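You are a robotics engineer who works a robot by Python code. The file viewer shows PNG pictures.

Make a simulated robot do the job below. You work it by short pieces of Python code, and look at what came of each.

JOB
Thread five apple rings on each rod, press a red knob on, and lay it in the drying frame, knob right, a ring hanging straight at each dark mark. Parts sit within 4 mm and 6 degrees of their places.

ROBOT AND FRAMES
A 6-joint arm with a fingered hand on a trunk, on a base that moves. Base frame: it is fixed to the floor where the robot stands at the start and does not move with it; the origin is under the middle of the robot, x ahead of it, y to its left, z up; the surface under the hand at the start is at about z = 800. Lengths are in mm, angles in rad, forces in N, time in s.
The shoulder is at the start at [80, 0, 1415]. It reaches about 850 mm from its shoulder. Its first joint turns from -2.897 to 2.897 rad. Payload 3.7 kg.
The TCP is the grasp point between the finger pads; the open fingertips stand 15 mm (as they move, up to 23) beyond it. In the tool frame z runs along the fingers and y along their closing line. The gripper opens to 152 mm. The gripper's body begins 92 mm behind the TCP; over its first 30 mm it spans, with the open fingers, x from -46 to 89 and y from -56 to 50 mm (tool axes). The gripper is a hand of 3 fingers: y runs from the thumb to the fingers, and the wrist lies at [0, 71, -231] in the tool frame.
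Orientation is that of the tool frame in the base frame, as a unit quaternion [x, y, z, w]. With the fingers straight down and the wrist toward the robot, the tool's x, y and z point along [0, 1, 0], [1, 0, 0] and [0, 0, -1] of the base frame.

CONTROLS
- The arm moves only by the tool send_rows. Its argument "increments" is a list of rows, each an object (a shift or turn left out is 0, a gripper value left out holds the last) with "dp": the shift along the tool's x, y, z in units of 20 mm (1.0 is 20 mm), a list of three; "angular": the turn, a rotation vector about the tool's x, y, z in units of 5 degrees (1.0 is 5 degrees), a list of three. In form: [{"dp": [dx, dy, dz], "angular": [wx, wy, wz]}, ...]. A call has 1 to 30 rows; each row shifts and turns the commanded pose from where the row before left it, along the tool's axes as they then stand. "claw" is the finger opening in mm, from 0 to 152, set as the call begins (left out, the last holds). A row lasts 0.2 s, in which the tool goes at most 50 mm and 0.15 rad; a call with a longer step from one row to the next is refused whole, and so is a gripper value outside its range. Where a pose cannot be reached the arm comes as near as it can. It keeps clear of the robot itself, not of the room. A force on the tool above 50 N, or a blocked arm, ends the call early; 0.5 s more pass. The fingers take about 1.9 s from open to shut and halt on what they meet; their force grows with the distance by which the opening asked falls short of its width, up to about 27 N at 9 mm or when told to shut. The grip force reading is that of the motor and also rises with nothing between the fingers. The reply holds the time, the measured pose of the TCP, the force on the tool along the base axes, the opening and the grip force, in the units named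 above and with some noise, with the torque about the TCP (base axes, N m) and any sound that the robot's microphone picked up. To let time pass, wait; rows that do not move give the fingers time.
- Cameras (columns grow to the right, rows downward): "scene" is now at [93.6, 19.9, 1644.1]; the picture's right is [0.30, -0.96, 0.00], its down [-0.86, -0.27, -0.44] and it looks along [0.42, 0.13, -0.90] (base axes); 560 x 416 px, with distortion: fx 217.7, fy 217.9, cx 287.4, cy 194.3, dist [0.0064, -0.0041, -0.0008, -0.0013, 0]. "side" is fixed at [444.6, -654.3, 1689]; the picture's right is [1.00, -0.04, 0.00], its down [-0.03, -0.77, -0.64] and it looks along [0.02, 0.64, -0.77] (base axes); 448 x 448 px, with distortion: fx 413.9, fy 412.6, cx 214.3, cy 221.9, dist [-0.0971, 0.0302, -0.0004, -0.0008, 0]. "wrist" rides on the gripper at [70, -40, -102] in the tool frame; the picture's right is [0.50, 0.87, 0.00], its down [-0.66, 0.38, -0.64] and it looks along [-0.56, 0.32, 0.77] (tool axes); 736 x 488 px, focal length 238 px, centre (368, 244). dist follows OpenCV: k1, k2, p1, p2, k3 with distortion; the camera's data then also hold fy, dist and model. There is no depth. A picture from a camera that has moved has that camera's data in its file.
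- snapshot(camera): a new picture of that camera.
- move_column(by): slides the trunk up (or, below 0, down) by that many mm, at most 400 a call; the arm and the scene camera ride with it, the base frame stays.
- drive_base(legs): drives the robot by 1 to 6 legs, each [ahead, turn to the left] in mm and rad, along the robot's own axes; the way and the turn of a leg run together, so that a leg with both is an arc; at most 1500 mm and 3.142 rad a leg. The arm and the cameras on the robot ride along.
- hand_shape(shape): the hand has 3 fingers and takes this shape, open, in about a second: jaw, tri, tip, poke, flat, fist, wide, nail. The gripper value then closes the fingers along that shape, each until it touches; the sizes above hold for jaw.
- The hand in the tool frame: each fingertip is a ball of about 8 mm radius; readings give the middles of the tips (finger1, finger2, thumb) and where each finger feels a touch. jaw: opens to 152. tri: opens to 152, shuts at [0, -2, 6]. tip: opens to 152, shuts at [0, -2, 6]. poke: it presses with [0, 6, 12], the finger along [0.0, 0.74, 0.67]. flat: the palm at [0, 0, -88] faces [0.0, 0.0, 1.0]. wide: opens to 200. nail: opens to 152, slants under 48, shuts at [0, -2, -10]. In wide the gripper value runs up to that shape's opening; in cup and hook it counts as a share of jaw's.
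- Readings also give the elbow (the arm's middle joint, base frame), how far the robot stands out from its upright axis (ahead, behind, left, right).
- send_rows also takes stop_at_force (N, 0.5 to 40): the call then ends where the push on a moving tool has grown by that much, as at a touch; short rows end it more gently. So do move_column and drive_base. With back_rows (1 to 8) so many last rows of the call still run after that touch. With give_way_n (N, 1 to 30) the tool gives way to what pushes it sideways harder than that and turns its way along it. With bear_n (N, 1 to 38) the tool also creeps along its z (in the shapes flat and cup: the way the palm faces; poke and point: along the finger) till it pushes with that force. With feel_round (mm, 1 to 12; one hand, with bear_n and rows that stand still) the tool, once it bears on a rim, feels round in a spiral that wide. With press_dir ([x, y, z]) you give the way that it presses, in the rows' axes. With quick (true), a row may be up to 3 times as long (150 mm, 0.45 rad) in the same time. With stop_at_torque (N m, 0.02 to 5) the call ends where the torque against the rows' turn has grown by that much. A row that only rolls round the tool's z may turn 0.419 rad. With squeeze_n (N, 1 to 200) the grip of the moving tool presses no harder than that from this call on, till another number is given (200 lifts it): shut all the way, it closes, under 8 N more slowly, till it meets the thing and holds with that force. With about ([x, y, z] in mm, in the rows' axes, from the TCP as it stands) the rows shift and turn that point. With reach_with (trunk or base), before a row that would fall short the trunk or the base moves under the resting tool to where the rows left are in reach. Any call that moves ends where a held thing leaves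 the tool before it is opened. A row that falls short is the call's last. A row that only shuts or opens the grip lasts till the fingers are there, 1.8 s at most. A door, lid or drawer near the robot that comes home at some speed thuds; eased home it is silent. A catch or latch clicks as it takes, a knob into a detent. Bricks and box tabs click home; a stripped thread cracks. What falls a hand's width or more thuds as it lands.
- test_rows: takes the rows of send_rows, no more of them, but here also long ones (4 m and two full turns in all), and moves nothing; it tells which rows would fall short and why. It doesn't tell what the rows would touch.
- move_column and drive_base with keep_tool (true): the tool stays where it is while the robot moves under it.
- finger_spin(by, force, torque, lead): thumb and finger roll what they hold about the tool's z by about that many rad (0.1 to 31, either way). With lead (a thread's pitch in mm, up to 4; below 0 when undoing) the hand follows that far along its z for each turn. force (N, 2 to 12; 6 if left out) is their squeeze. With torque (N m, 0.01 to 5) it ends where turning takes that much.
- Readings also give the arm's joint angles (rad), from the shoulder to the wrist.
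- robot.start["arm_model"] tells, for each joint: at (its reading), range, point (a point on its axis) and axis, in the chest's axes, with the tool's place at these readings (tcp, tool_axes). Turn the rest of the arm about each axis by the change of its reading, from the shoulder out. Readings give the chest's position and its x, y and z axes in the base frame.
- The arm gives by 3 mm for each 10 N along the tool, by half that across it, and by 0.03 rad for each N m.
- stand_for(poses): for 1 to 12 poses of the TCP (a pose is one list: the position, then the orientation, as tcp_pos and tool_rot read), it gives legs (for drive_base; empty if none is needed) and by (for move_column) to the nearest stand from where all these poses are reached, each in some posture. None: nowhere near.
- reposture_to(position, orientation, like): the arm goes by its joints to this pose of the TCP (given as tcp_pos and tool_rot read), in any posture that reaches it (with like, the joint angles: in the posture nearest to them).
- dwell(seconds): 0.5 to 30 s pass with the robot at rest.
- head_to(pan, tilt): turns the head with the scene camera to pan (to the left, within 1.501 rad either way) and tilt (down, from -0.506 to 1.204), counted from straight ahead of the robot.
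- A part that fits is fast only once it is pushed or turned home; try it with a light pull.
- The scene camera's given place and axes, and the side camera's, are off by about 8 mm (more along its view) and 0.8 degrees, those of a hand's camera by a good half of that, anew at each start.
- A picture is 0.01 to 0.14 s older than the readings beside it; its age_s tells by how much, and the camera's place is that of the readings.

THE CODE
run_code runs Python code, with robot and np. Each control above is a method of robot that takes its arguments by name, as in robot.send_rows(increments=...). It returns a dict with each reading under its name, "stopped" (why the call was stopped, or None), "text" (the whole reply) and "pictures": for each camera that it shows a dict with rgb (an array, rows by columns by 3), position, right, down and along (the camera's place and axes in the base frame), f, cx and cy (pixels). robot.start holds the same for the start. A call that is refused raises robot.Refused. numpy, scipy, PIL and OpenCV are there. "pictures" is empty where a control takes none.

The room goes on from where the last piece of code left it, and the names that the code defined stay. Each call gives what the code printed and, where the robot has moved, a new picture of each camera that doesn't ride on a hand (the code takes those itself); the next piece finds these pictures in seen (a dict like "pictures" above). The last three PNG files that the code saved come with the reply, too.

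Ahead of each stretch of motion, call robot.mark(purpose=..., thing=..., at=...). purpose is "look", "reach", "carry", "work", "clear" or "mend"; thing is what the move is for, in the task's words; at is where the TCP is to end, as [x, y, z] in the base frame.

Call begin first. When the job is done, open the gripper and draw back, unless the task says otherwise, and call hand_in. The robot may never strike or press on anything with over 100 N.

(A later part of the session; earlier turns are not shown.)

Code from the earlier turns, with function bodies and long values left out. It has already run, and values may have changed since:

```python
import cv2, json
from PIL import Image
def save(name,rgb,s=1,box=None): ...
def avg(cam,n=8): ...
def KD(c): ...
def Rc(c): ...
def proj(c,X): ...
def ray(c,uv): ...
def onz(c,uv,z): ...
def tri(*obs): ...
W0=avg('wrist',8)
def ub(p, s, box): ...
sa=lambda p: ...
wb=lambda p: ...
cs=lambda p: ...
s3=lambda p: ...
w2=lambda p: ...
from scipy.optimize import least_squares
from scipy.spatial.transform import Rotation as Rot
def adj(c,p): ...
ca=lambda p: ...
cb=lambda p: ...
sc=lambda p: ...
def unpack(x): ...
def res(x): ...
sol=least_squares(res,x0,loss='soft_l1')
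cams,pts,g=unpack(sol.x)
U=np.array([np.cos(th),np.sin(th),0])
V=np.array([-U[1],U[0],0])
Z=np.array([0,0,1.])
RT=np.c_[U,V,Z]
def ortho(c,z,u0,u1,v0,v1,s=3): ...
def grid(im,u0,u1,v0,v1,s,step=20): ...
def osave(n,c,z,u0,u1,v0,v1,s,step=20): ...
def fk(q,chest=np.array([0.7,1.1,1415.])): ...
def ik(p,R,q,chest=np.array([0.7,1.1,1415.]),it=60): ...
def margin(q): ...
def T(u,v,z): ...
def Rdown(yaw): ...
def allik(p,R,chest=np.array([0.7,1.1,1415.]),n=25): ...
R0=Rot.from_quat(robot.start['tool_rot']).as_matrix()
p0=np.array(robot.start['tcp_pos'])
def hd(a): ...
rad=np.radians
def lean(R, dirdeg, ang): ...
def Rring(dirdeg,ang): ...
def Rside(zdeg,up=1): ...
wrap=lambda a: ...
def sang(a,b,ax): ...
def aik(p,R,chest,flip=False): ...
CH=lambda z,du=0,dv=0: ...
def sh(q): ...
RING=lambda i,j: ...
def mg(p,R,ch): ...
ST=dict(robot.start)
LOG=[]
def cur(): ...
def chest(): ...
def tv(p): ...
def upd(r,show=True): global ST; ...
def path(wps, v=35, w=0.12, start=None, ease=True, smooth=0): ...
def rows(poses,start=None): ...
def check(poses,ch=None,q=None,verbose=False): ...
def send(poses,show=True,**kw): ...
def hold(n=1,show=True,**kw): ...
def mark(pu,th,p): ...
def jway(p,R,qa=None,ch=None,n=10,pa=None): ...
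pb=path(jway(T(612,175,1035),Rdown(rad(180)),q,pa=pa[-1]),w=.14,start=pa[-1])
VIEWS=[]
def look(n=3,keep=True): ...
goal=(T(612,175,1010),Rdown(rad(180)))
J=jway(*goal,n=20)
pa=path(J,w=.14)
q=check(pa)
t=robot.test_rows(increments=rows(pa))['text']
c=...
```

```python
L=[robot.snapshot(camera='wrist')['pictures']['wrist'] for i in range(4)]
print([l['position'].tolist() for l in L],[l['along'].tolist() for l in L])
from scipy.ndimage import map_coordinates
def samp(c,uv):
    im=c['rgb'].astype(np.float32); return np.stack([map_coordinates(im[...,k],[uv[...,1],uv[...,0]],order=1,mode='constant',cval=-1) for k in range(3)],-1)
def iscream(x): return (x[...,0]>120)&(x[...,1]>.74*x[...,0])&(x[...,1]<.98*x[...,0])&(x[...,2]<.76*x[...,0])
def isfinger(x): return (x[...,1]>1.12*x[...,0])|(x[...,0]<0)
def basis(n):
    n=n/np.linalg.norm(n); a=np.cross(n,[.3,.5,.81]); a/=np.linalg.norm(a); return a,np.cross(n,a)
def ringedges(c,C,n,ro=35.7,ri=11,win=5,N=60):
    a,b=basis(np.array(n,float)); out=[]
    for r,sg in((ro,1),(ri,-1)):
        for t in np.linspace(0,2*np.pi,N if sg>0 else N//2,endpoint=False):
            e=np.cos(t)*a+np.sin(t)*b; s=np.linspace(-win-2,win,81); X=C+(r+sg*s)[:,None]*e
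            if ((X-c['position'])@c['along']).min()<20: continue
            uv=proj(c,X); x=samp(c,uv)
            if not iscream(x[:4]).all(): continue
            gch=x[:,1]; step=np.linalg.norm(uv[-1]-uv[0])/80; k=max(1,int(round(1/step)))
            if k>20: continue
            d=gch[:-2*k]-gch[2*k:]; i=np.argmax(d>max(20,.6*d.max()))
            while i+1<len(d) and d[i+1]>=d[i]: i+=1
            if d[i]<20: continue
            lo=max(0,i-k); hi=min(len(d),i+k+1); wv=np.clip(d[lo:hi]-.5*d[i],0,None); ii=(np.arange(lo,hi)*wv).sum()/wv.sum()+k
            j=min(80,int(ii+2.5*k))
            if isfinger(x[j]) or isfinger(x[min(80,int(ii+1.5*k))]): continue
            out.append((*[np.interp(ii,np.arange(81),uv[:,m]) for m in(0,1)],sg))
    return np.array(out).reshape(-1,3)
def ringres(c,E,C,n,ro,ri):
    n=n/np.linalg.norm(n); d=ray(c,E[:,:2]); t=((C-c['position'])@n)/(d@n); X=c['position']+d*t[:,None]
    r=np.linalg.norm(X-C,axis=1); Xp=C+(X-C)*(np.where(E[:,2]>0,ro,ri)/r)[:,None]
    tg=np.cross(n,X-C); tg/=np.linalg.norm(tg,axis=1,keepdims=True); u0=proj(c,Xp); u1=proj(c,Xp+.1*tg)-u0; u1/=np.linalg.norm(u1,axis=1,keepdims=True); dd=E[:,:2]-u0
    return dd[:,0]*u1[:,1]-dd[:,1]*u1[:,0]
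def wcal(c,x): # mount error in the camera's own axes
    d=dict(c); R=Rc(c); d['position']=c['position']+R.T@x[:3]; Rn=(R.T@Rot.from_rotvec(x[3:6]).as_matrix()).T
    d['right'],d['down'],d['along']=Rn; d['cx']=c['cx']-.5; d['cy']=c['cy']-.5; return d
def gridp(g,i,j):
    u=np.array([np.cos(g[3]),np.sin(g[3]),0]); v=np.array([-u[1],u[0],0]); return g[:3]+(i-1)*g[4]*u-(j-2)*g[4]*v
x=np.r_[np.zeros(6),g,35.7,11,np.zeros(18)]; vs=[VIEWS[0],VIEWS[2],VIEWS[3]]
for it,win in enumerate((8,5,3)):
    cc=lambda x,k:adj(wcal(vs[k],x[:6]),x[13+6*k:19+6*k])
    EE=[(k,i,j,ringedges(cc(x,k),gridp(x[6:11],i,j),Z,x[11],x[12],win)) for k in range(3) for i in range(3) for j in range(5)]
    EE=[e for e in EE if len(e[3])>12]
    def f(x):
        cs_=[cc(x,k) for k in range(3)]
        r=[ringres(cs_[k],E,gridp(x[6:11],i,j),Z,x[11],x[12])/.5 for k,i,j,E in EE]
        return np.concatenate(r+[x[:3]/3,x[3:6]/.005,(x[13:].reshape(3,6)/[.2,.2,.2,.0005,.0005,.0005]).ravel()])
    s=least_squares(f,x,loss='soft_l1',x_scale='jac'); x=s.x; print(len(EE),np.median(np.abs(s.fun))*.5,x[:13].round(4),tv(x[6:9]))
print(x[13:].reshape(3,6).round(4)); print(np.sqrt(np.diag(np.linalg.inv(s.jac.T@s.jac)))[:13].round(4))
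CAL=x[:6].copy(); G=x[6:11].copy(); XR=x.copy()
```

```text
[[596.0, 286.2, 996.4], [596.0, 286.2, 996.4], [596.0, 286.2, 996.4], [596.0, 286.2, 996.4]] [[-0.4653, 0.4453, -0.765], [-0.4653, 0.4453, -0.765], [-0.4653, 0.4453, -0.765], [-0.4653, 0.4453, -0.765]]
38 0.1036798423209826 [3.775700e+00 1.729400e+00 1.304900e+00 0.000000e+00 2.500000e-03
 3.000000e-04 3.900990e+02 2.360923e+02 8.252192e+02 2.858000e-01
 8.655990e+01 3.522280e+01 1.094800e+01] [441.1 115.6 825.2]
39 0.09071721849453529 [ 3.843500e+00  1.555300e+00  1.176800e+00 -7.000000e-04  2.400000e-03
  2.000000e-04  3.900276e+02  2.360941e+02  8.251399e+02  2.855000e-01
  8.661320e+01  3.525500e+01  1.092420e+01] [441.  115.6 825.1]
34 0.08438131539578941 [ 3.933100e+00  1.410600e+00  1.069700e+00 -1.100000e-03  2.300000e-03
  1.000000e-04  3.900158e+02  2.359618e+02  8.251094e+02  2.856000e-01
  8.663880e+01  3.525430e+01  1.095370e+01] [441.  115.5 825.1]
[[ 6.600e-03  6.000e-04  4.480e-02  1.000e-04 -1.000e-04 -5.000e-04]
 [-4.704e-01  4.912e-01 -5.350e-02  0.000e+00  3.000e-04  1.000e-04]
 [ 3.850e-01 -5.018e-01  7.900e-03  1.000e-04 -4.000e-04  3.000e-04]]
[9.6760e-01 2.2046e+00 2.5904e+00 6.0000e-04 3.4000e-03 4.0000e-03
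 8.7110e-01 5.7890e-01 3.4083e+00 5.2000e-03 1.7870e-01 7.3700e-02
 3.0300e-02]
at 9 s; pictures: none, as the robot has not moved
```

```python
def nrm(v): v=np.array(v,float); return v/np.linalg.norm(v)
def istan(x): return (x[...,0]>70)&(x[...,1]>.6*x[...,0])&(x[...,1]<.86*x[...,0])&(x[...,2]<.62*x[...,0])
def cyledges(c,P,d,r,ss,win=4,test=istan,thr=12,nofinger=True):
    out=[]; d=nrm(d); H,Wd=c['rgb'].shape[:2]
    for s in ss:
        Q=P+d*s; v=Q-c['position']
        if v@c['along']<20: continue
        n=nrm(np.cross(d,v))
        for sg in(1,-1):
            t=np.linspace(max(r-win,0),r+win,61); uv=proj(c,Q+sg*t[:,None]*n); x=samp(c,uv)
            if x.min()<0: continue
            if test is not None and not test(x[:3]).all(): continue
            step=np.linalg.norm(uv[-1]-uv[0])/60; k=max(1,int(round(.8/step)))
            if k>20: continue
            xn=x/(x.sum(1,keepdims=True)+30)
            g_=np.linalg.norm(x[2*k:]-x[:-2*k],axis=1)+300*np.linalg.norm(xn[2*k:]-xn[:-2*k],axis=1); i=np.argmax(g_)
            if g_[i]<thr or i==0 or i==len(g_)-1: continue
            lo=max(0,i-k); hi=min(len(g_),i+k+1); wv=np.clip(g_[lo:hi]-.5*g_[i],0,None); ii=(np.arange(lo,hi)*wv).sum()/wv.sum()+k
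            if nofinger and isfinger(x[min(60,int(ii+2.5*k))]): continue
            out.append((*[np.interp(ii,np.arange(61),uv[:,m]) for m in(0,1)],sg,s))
    return np.array(out).reshape(-1,4)
def cylres(c,E,P,d,r):
    d=nrm(d); ry=ray(c,E[:,:2]); n=np.cross(d,ry); n/=np.linalg.norm(n,axis=1,keepdims=True)
    dist=(c['position']-P)@n.T; Q=P+E[:,3:4]*d
    return (dist-E[:,2]*r)*c['f']/np.linalg.norm(Q-c['position'],axis=1)
def fitrod(cs_,P,d,r,ss,wins=(5,3,2),fixr=False,test=istan,prior=None,fixd=False):
    d=nrm(d)
    for win in wins:
        EE=[cyledges(c,P,d,r,ss,win,test) for c in cs_]; a,b=basis(d)
        def f(x): return np.concatenate([cylres(c,E,P+x[0]*a+x[1]*b,d+x[2]*a+x[3]*b,r+x[4])/.3 for c,E in zip(cs_,EE) if len(E)]+[x[:2]/30,x[2:4]/(1e-5 if fixd else .3),[x[4]/(1e-4 if fixr else 2)]]+([prior(P+x[0]*a+x[1]*b,nrm(d+x[2]*a+x[3]*b))] if prior else []))
        s=least_squares(f,np.zeros(5),loss='soft_l1',x_scale='jac'); x=s.x; P=P+x[0]*a+x[1]*b; d=nrm(d+x[2]*a+x[3]*b); r+=x[4]
    return P,d,r,([len(E) for E in EE],round(np.median(np.abs(s.fun))*.3,2))
def draw(c,X,name,s=2,box=None,col=(0,255,255),gam=1):
    im=c['rgb']; 
    if gam!=1: im=(255*(im/255.)**gam).astype(np.uint8)
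    box=box or (0,0,im.shape[1],im.shape[0]); im=cv2.resize(im[box[1]:box[3],box[0]:box[2]],None,fx=s,fy=s,interpolation=cv2.INTER_CUBIC)
    if X is not None and len(X):
        X=np.array(X); X=X[(X-c['position'])@c['along']>10]
        for uv in (proj(c,X)-box[:2]+.5)*s-.5:
            if np.abs(uv).max()<1e4: cv2.circle(im,(int(round(uv[0])),int(round(uv[1]))),1,col,-1)
    if name: Image.fromarray(im).save(name)
    return im
def circ(C,n,r,N=48):
    a,b=basis(np.array(n,float)); t=np.linspace(0,2*np.pi,N,endpoint=False); return C+r*(np.cos(t)[:,None]*a+np.sin(t)[:,None]*b)
cv_=[adj(wcal(vs[k],CAL),XR[13+6*k:19+6*k]) for k in range(3)]
RODS=[]
for u in(622,668,713):
    P,d,r,info=fitrod(cv_,T(u,311,832),-V,6.3,np.arange(58,355,3.))
    RODS.append((P,d)); print(tv(P),(d@RT).round(4),round(r,2),info)
P,d=RODS[0]
print('sleeve',fitrod(cv_,P,d,11,np.arange(26,50,1.),test=None,fixd=True,wins=(2.5,2))[2:],'head',fitrod(cv_,P,d,14,np.arange(4,19,1.),test=None,fixd=True,wins=(2.5,2))[2:])
def profile(c,P,d,r,ss):
    Q=P+ss[:,None]*d; v=c['position']-Q; v-=np.outer(v@d,d); v/=np.linalg.norm(v,axis=1,keepdims=True); return samp(c,proj(c,Q+r*v))
def trans(c,P,d,r,s0,s1,thr=18):
    ss=np.arange(s0,s1,.1); x=profile(c,P,d,r,ss)[:,0]; g_=x[14:]-x[:-14]; g_[(x[14:]<0)|(x[:-14]<0)]=0; out=[]
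    from scipy.signal import find_peaks
    for sg in(1,-1):
        for i in find_peaks(sg*g_,height=thr,distance=60)[0]:
            lo=max(0,i-15);hi=min(len(g_),i+16); wv=np.clip(sg*g_[lo:hi]-.5*sg*g_[i],0,None); out.append((round(float(np.interp((np.arange(lo,hi)*wv).sum()/wv.sum()+7,np.arange(len(ss)),ss)),1),sg))
    return sorted(out)
for k in range(3):
    for c in cv_: print(k,trans(c,*RODS[k],r,45,380))
```

```text
[622.4 311.  828.5] [ 5.000e-04 -9.999e-01  1.160e-02] 5.93 ([21, 95, 76], np.float64(0.1))
[670.3 311.  824.2] [-0.0024 -0.9999  0.0121] 6.76 ([11, 82, 63], np.float64(0.13))
[714.4 311.  825.5] [-0.0155 -0.9985  0.0529] 6.03 ([17, 67, 61], np.float64(0.19))
sleeve (np.float64(10.220937765386985), ([38, 0, 43], np.float64(0.15))) head (np.float64(13.868361650469097), ([29, 6, 30], np.float64(0.06)))
0 [(55.1, 1), (74.1, -1), (88.5, 1), (126.5, -1), (140.3, 1), (179.3, -1), (192.3, 1), (229.6, -1), (244.0, 1), (282.5, -1), (295.9, 1)]
0 [(59.0, 1), (73.7, -1), (87.8, 1), (126.6, -1), (140.7, 1), (179.2, -1), (193.0, 1), (231.4, -1), (245.4, 1)]
0 [(52.0, 1), (73.7, -1), (87.4, 1), (88.9, -1), (110.8, 1), (126.4, -1), (140.6, 1), (179.0, -1), (193.0, 1), (231.2, -1)]
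1 [(57.1, 1), (76.3, -1), (90.4, 1), (129.4, -1), (142.7, 1), (181.7, -1), (195.2, 1), (234.3, -1), (247.9, 1), (287.1, -1), (300.6, 1), (364.5, -1)]
1 [(47.9, -1), (50.0, 1), (71.7, -1), (86.3, 1), (125.3, -1), (139.9, 1), (178.9, -1), (193.0, 1)]
1 [(84.9, 1), (124.4, -1), (138.8, 1), (178.3, -1), (192.7, 1)]
2 [(55.7, 1), (75.1, -1), (88.6, 1), (125.4, -1), (139.1, 1), (176.3, -1), (189.6, 1), (225.9, -1), (238.5, 1), (273.4, -1), (287.2, 1), (338.8, 1), (340.8, -1), (346.2, -1), (366.1, -1), (370.3, 1)]
2 [(50.3, -1), (52.7, 1), (74.8, -1), (88.9, 1), (90.5, -1), (127.9, -1), (142.1, 1), (180.4, -1), (194.2, 1), (195.4, -1)]
2 [(49.3, -1), (56.0, 1), (74.1, -1), (88.9, 1), (90.2, -1), (128.3, -1), (142.5, 1), (180.4, -1)]
at 9 s; pictures: none, as the robot has not moved
```

```python
for z in (827,829,831,833):
    print(z)
    for k,u in enumerate((622,668,713)):
        pr=lambda P,d:np.array([(P[2]-z)/.01,d[2]/1e-5])
        P,d,r,info=fitrod(cv_,T(u,311,z),-V,6.2,np.arange(58,355,3.),prior=pr,wins=(3,2))
        m=[[t for t,sg in trans(c,P,d,r,120,200)] for c in cv_]
        print('  ',tv(P),(d@RT).round(4),round(r,2),info,m)
        if z==829: RODS[k]=(P,d)
X=np.concatenate([circ(P+d*s,d,r_,24) for P,d in RODS for s,r_ in[(0,14),(22,14),(52,10.3),(73.8,6.2),(87.8,6.2),(126.3,6.2),(140.3,6.2),(178.8,6.2),(192.8,6.2),(231.3,6.2),(245.3,6.2),(284,6.2),(298,6.2),(362,6.2)]])
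draw(cv_[2],X,'a.png',4,(160,0,480,310)); draw(cv_[0],X,'b.png',7,(360,145,520,325))
```

```text
827
   [622.1 311.  827. ] [-1.e-04 -1.e+00  0.e+00] 6.06 ([7, 95, 76], np.float64(0.16)) [[128.2, 142.3, 180.7, 194.3], [125.7, 139.9, 178.7, 192.7], [124.9, 139.3, 178.3, 192.6]]
   [669.5 311.  827. ] [ 9.e-04 -1.e+00  0.e+00] 6.53 ([14, 67, 63], np.float64(0.28)) [[128.4, 141.8, 180.9, 194.4], [125.9, 140.1, 179.0, 193.0], [125.2, 139.4, 178.4, 192.7]]
   [714.7 311.  827. ] [-0.0049 -1.      0.    ] 6.05 ([21, 70, 55], np.float64(0.17)) [[128.4, 142.4, 181.1, 194.9], [126.0, 140.0, 179.0, 193.1], [125.2, 139.4, 178.6]]
829
   [622.5 311.  829. ] [-0.0011 -1.      0.    ] 5.98 ([18, 96, 76], np.float64(0.1)) [[127.1, 141.1, 180.2, 193.7], [126.2, 140.3, 178.9, 192.8], [125.8, 140.1, 178.6, 192.8]]
   [669.3 311.  829. ] [ 5.e-04 -1.e+00  0.e+00] 6.37 ([13, 69, 67], np.float64(0.26)) [[127.5, 141.3, 179.8, 193.6], [126.4, 140.5, 179.2, 193.2], [126.1, 140.2, 178.8, 192.9]]
   [713.6 311.  829. ] [-0.0018 -1.      0.    ] 6.02 ([22, 68, 56], np.float64(0.11)) [[127.1, 141.3, 180.2, 193.4], [126.5, 140.5, 179.2, 193.2], [126.2, 140.2, 178.8]]
831
   [622.8 311.  831. ] [-0.0011 -1.     -0.    ] 5.89 ([20, 94, 75], np.float64(0.12)) [[125.8, 139.6, 179.0, 192.2], [126.7, 140.8, 179.1, 192.9], [126.8, 140.9, 178.9, 192.9]]
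   [669.1 311.  831. ] [ 5.e-04 -1.e+00  0.e+00] 6.33 ([11, 69, 64], np.float64(0.22)) [[126.2, 140.1, 178.4, 192.0], [127.0, 141.0, 179.4, 193.3], [127.1, 141.0, 179.1, 193.0]]
   [712.8 311.  831. ] [-4.e-04 -1.e+00  0.e+00] 6.04 ([9, 68, 61], np.float64(0.14)) [[125.7, 140.1, 179.0, 192.2], [127.0, 141.0, 179.4, 193.3], [127.1, 141.1, 179.1]]
833
   [623.1 311.  833. ] [-0.0013 -1.     -0.    ] 5.82 ([3, 96, 76], np.float64(0.15)) [[124.4, 137.9, 177.1, 190.5], [127.3, 141.3, 179.3, 193.0], [127.8, 141.6, 179.3, 193.1]]
   [669.3 311.  833. ] [-0.0012 -1.     -0.    ] 6.45 ([9, 77, 62], np.float64(0.14)) [[124.7, 138.5, 176.6, 190.1], [127.6, 141.5, 179.6, 193.4], [128.2, 141.9, 179.4, 193.2]]
   [712. 311. 833.] [ 0.0012 -1.      0.    ] 6.04 ([7, 66, 64], np.float64(0.2)) [[124.4, 138.6, 177.6, 191.2], [127.6, 141.5, 142.9, 179.6, 193.4], [128.1, 141.9, 179.5]]
at 9 s; pictures: a.png, b.png
```

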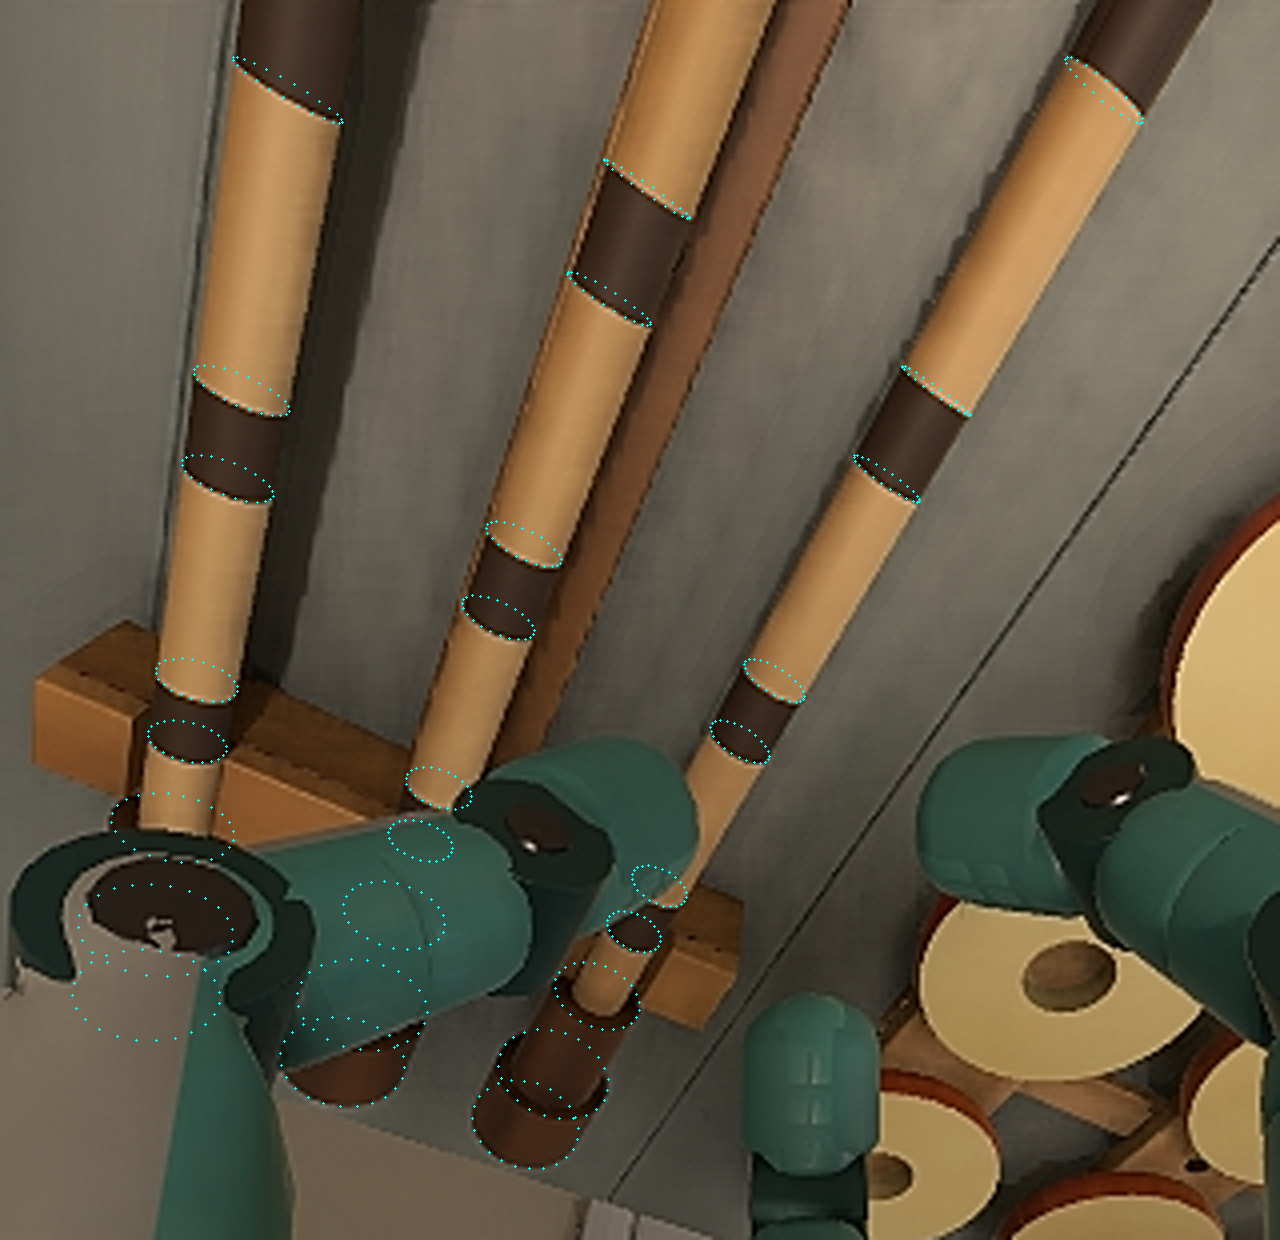

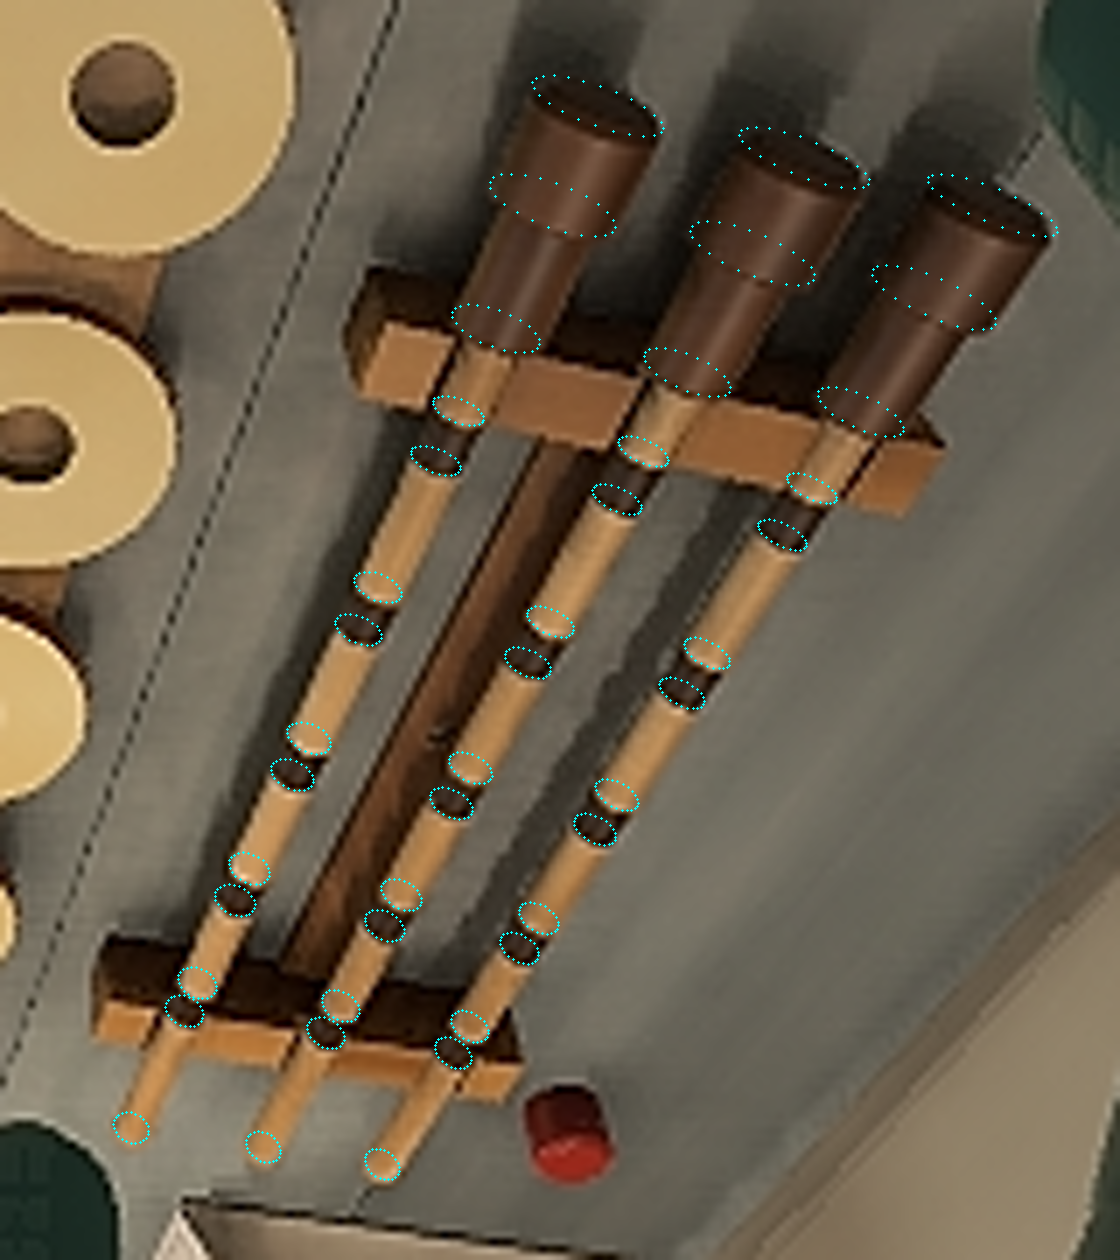

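```python
MP=np.array([69.6,-40.2,-102.]); 
rr=np.array([.5,np.sqrt(3)/2,0]); al=np.array([-np.sqrt(3)/2*.644,.5*.644,-0.]); al[2]=np.sqrt(1-.644**2); MR=np.array([rr,np.cross(al,rr),al])
print(MR.round(4))
def toolcam(c,cal=None): # the camera in the tool frame
    d=dict(c); d['position']=MP.copy(); d['right'],d['down'],d['along']=MR; return wcal(d,CAL if cal is None else cal)
def ball(c,C,r,N=40): return circ(C,C-c['position'],r,N)
def tips(r,z=6): return np.array([[r*np.cos(a),r*np.sin(a),z] for a in rad([30,150,270])])
ims=[]
for k,r in((0,84),(1,43.7),(3,25.4)):
    c=toolcam(VIEWS[k]); X=np.concatenate([ball(c,t,8) for t in tips(r)]+[[[0,0,6]]])
    ims.append(draw(c,X,None,3,(110,105,620,340) if k==0 else (110,145,620,320),gam=.6))
Image.fromarray(np.concatenate(ims)).save('a.png')
```

```text
[[ 0.5     0.866   0.    ]
 [-0.6625  0.3825 -0.644 ]
 [-0.5577  0.322   0.765 ]]
at 9 s; pictures: a.png
```

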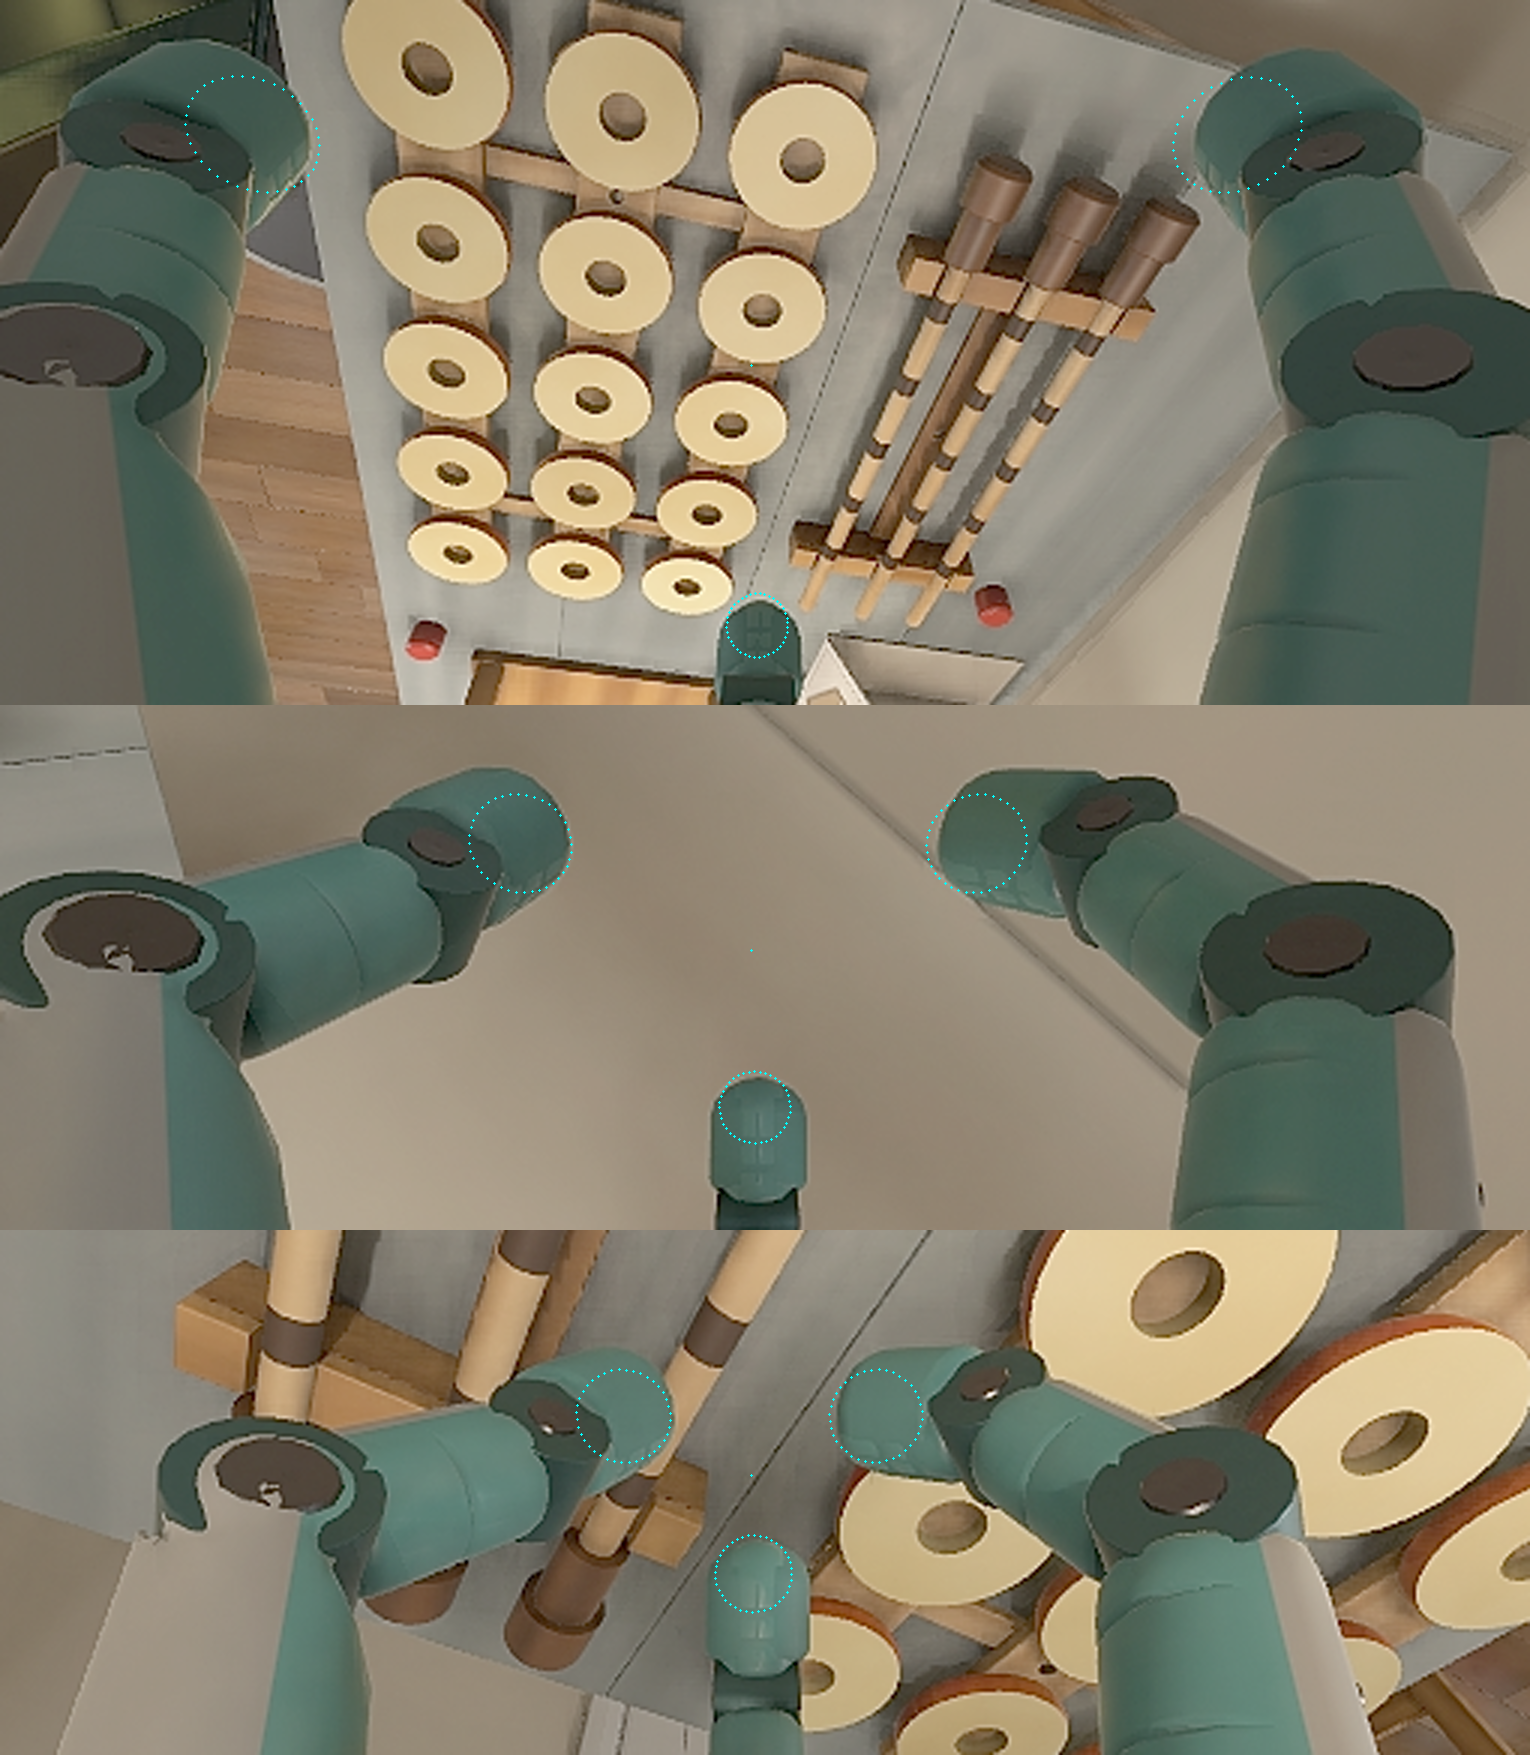

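```python
MP=np.array([68.8,-41.,-102.])
def cam(c): return wcal(c,CAL)
def tp(c): # tool pose from the camera's data (less noisy)
    R=Rc(c).T@MR; return c['position']-R@MP,R
def sync():
    c=robot.snapshot(camera='wrist')['pictures']['wrist']; p,R=tp(c); return p,R
print(tv(sync()[0]),tv(cur()[0]),Rot.from_matrix(sync()[1]@Rdown(np.pi).T).as_rotvec())
mark('reach','front rod',T(618,171,834))
send(path([(T(618,171,860),Rdown(np.pi)),(T(618,171,834),Rdown(np.pi))],v=18),claw=38)
c=look(); print(tv(tp(c)[0]),Rot.from_matrix(tp(c)[1]@Rdown(np.pi).T).as_rotvec())
P,d=RODS[0]; P=T(622.6,311,830)
draw(cam(c),np.concatenate([circ(P+d*s,d,6,24) for s in (73.8,87.8,126.3,140.3,178.8,192.8,231.3)]),'a.png',3,(200,60,540,340))
```

```text
[612.  174.1 894.4] [611.4 173.7 894.2] [ 0.00131964 -0.00111711 -0.00216472]
t 10.2 stop: None tcp [619.  172.3 833.4] F [0.3, -0.7, 0.9] gap 38.3 gf 0.0 q [-0.68  0.7   1.02 -0.28 -1.08 -2.7 ] cz 1299.7
   > joints allow a turn about the tool's z of: [0.873, -0.175]
[620.  170.8 834.3] [-0.00202977 -0.00116511 -0.00300518]
at 10 s; pictures: scene, side, a.png
```

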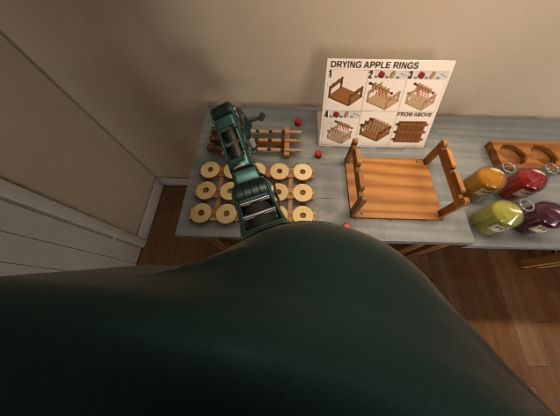

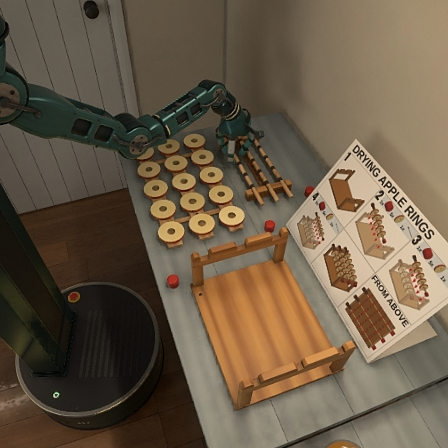

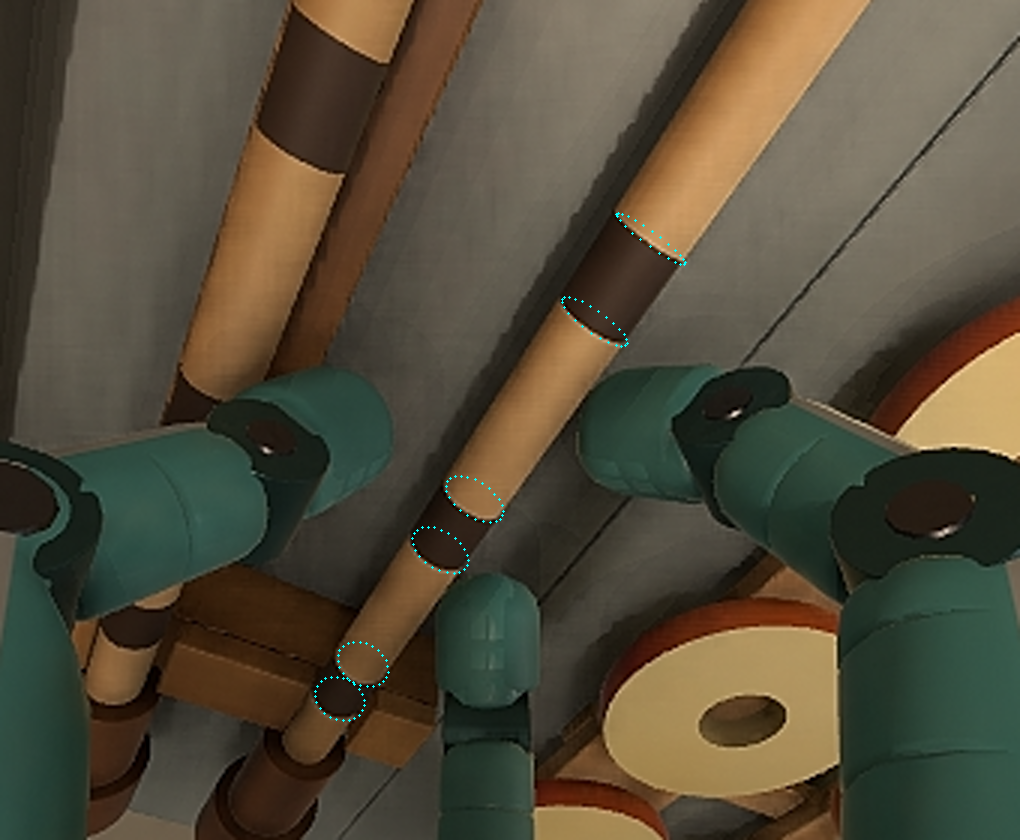

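```python
upd(robot.send_rows(increments=[{'dp':[0,1.5/20,0]},{},{},{}],claw=0)); print(ST['fingertips'])
c=look(); print(tv(tp(c)[0]))
if 6<ST['finger_gap']<30:
    mark('carry','front rod',T(540,-145,940))
    p,R=cur(); send(path([(p+15*Z,R),(p+90*Z-10*U,R)],v=22))
    c=look(); print(ST['fingertips'],ST['wrist_torque']); save('a.png',c['rgb'],2)
```

```text
t 11.4 stop: None tcp [618.5 170.5 835.9] F [-0.5, -0.5, -0.5] gap 16.9 gf 0.0 q [-0.68  0.69  1.04 -0.28 -1.09 -2.7 ] cz 1299.7
   > mean force: [-0.14, 0.08, 0.26]
   > touch: [-, [-13.9, 1.3, 7.2], [-0.4, -10.6, 7.6]]
   > joints allow a turn about the tool's z of: [0.873, -0.175]
[[14.3, 9.2, 6.0], [-14.1, 8.6, 6.8], [-0.5, -18.1, 7.0]]
[616.6 171.4 835. ]
t 13.1 stop: None tcp [607.3 169.2 924.1] F [0.1, -0.4, -0.2] gap 0.0 gf 25.8 q [-0.69  0.71  1.34 -0.26 -1.4  -2.78] cz 1299.7
   > joints allow a turn about the tool's z of: [1.396, -0.175]
[[7.6, 4.7, 7.3], [-4.9, 3.8, 6.9], [0.8, -8.4, 6.3]] [0.04, 0.02, 0.0]
at 13 s; pictures: scene, side, a.png
```

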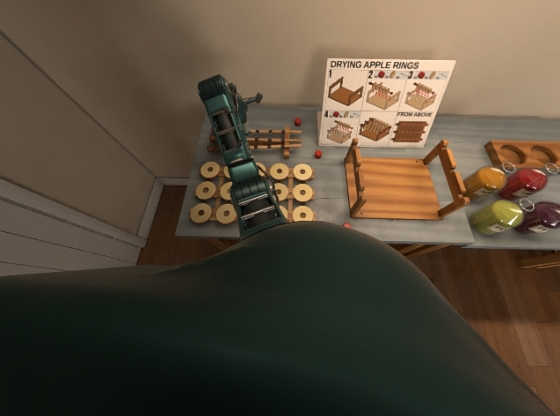

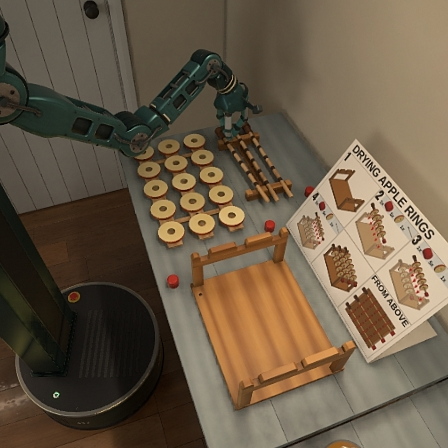

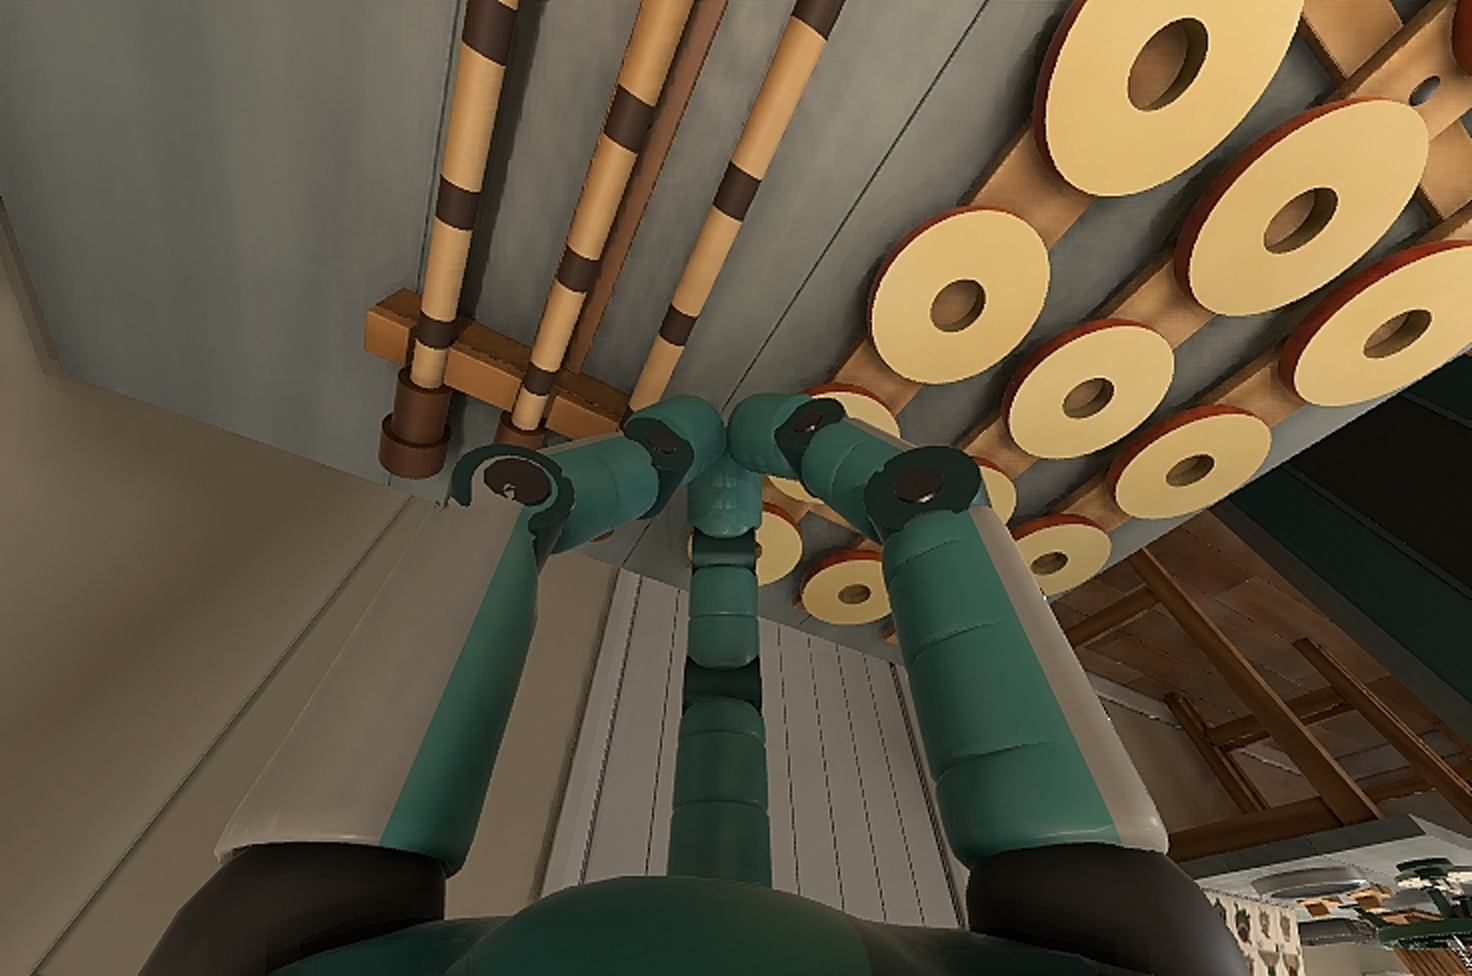

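```python
P=T(622.6,311,830)
X=np.concatenate([circ(P+d*s,d,6,24) for s in (73.8,87.8,126.3,140.3,178.8,192.8,231.3)])
draw(cam(VIEWS[-2]),X,'a.png',4,(240,100,500,340),gam=.7); draw(cam(VIEWS[-1]),X,'b.png',3,(200,0,540,300))
print(LOG[-2]['text'])
```

```text
clock: 11.4
tcp_pos: [544.6, 339.1, 835.9]
tool_rot: [0.801, -0.599, 0.0, 0.0]
ft_force: [-0.5, -0.5, -0.5]
mean force: [-0.14, 0.08, 0.26]
wrist_torque: [0.02, 0.0, 0.0]
finger_gap: 16.9
grasp_force: 0.0
shape: jaw
fingertips: [[14.3, 9.2, 6.0], [-14.1, 8.6, 6.8], [-0.5, -18.1, 7.0]]
touch: [-, [-13.9, 1.3, 7.2], [-0.4, -10.6, 7.6]]
joint angles: [-0.681, 0.691, 0.0, 1.038, -0.283, -1.087, -2.698]
elbow: [270.7, 155.5, 1057.7]
joints allow a turn about the tool's z of: [0.873, -0.175]
trunk travel left (down, up): [-660.0, 180.0]
robot x, y, heading: [-2.4, -0.3, -0.0]
stands out: [626.0, 268.0, 394.0, 304.0]
chest position: [-0.0, -0.9, 1299.7]
chest axes: [[1.0, 0.0, 0.0], [0.0, 1.0, -0.0001], [0.0, 0.0001, 1.0]]
head pan, tilt: [0.3, 1.117]
at 13 s; pictures: a.png, b.png
```

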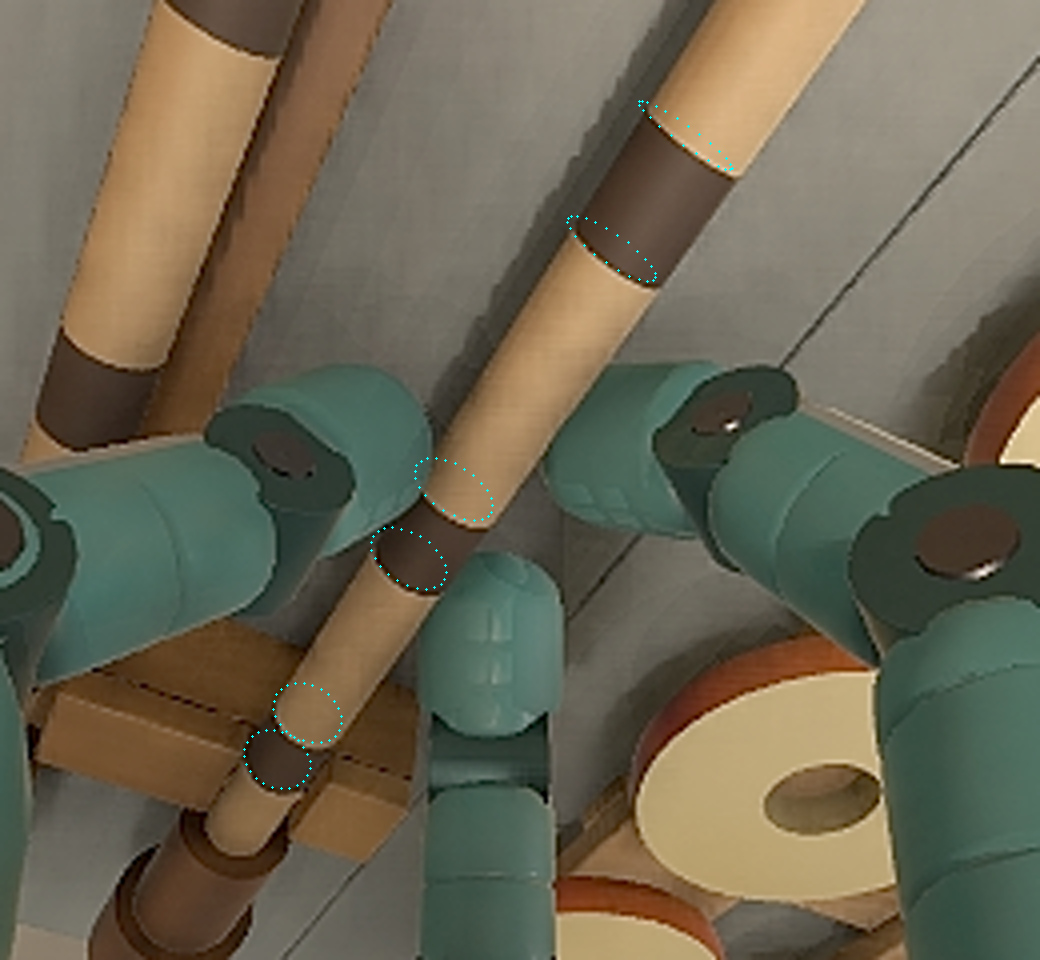

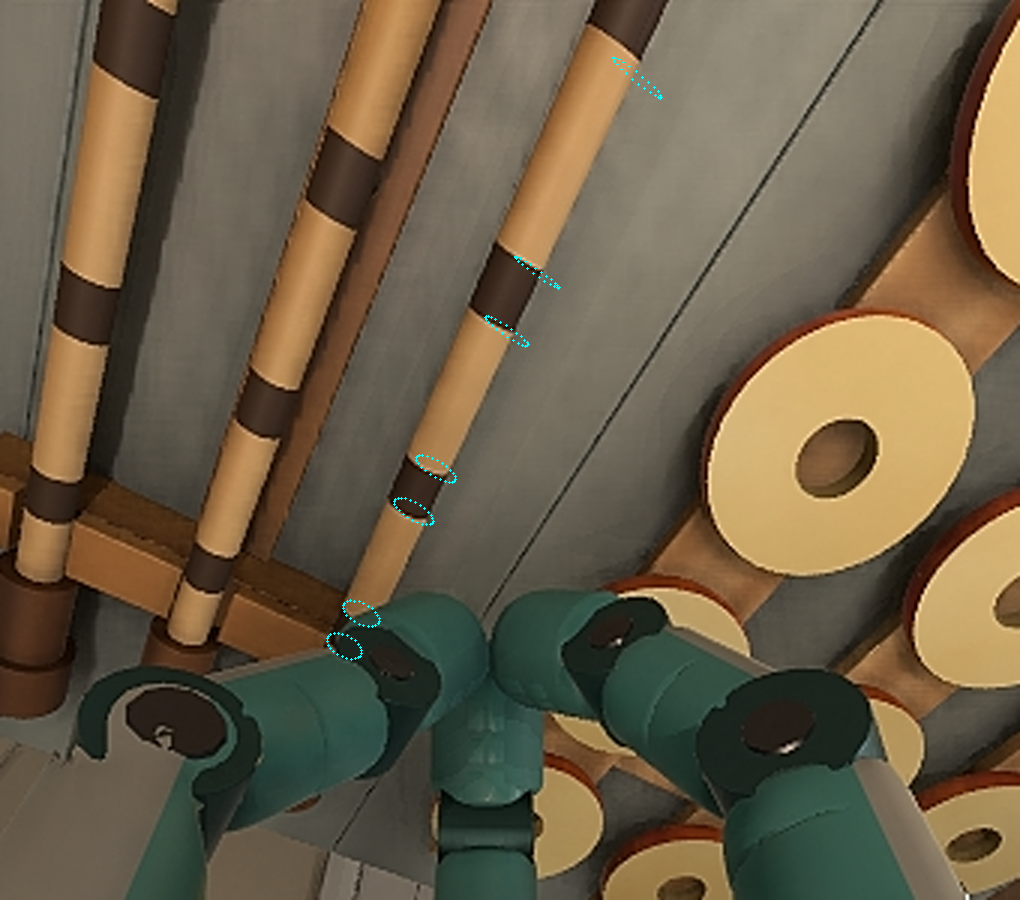

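```python
SD=sol.x[0:6].copy()
def side(n=6): return adj(avg('side',n),SD)
s=side(); cw=cam(VIEWS[-1])
def refine(c,ringsij,win=3):
    for w_ in (win,2):
        EE=[(i,j,ringedges(c,gridp(G,i,j),Z,35.25,10.95,w_)) for i,j in ringsij]; EE=[e for e in EE if len(e[2])>12]
        f=lambda x:np.concatenate([ringres(adj(c,x),E,gridp(G,i,j),Z,35.25,10.95)/.4 for i,j,E in EE]+[x[:3]/.8,x[3:]/.002])
        x=least_squares(f,np.zeros(6),loss='soft_l1',x_scale='jac').x; c=adj(c,x); print(len(EE),x.round(4))
    return c
ALL=[(i,j) for i in range(3) for j in range(5)]
cw=refine(cw,ALL)
P,d,r,info=fitrod([cw],T(621,311,830),nrm(-V+.04*U+.02*Z),6,np.arange(90,235,2.),fixr=True,prior=lambda P,d:np.array([((P+d*72)@U-623)/.5,((P+d*72)[2]-830)/.5]))
print(tv(P),d@RT,info,trans(cw,P,d,6,100,260))
X=np.concatenate([circ(P+d*s_,d,6,24) for s_ in (73.8,87.8,126.3,140.3,178.8,192.8,231.3,284,298,362)])
draw(cw,X,'a.png',3,(200,0,540,300)); draw(s,X[-72::3],'b.png',12,(225,150,305,215))
```

```text
11 [ 6.792e-01  4.122e-01 -8.540e-02  1.400e-03 -5.000e-04  0.000e+00]
11 [-1.341e-01  5.230e-02  1.354e-01 -1.000e-04 -8.000e-04  1.000e-04]
[619.  310.9 829.2] [ 0.05021042 -0.99869748  0.00906937] ([112], np.float64(0.12)) [(126.3, -1), (140.3, 1), (179.2, -1), (193.4, 1), (232.5, -1)]
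at 13 s; pictures: a.png, b.png
```

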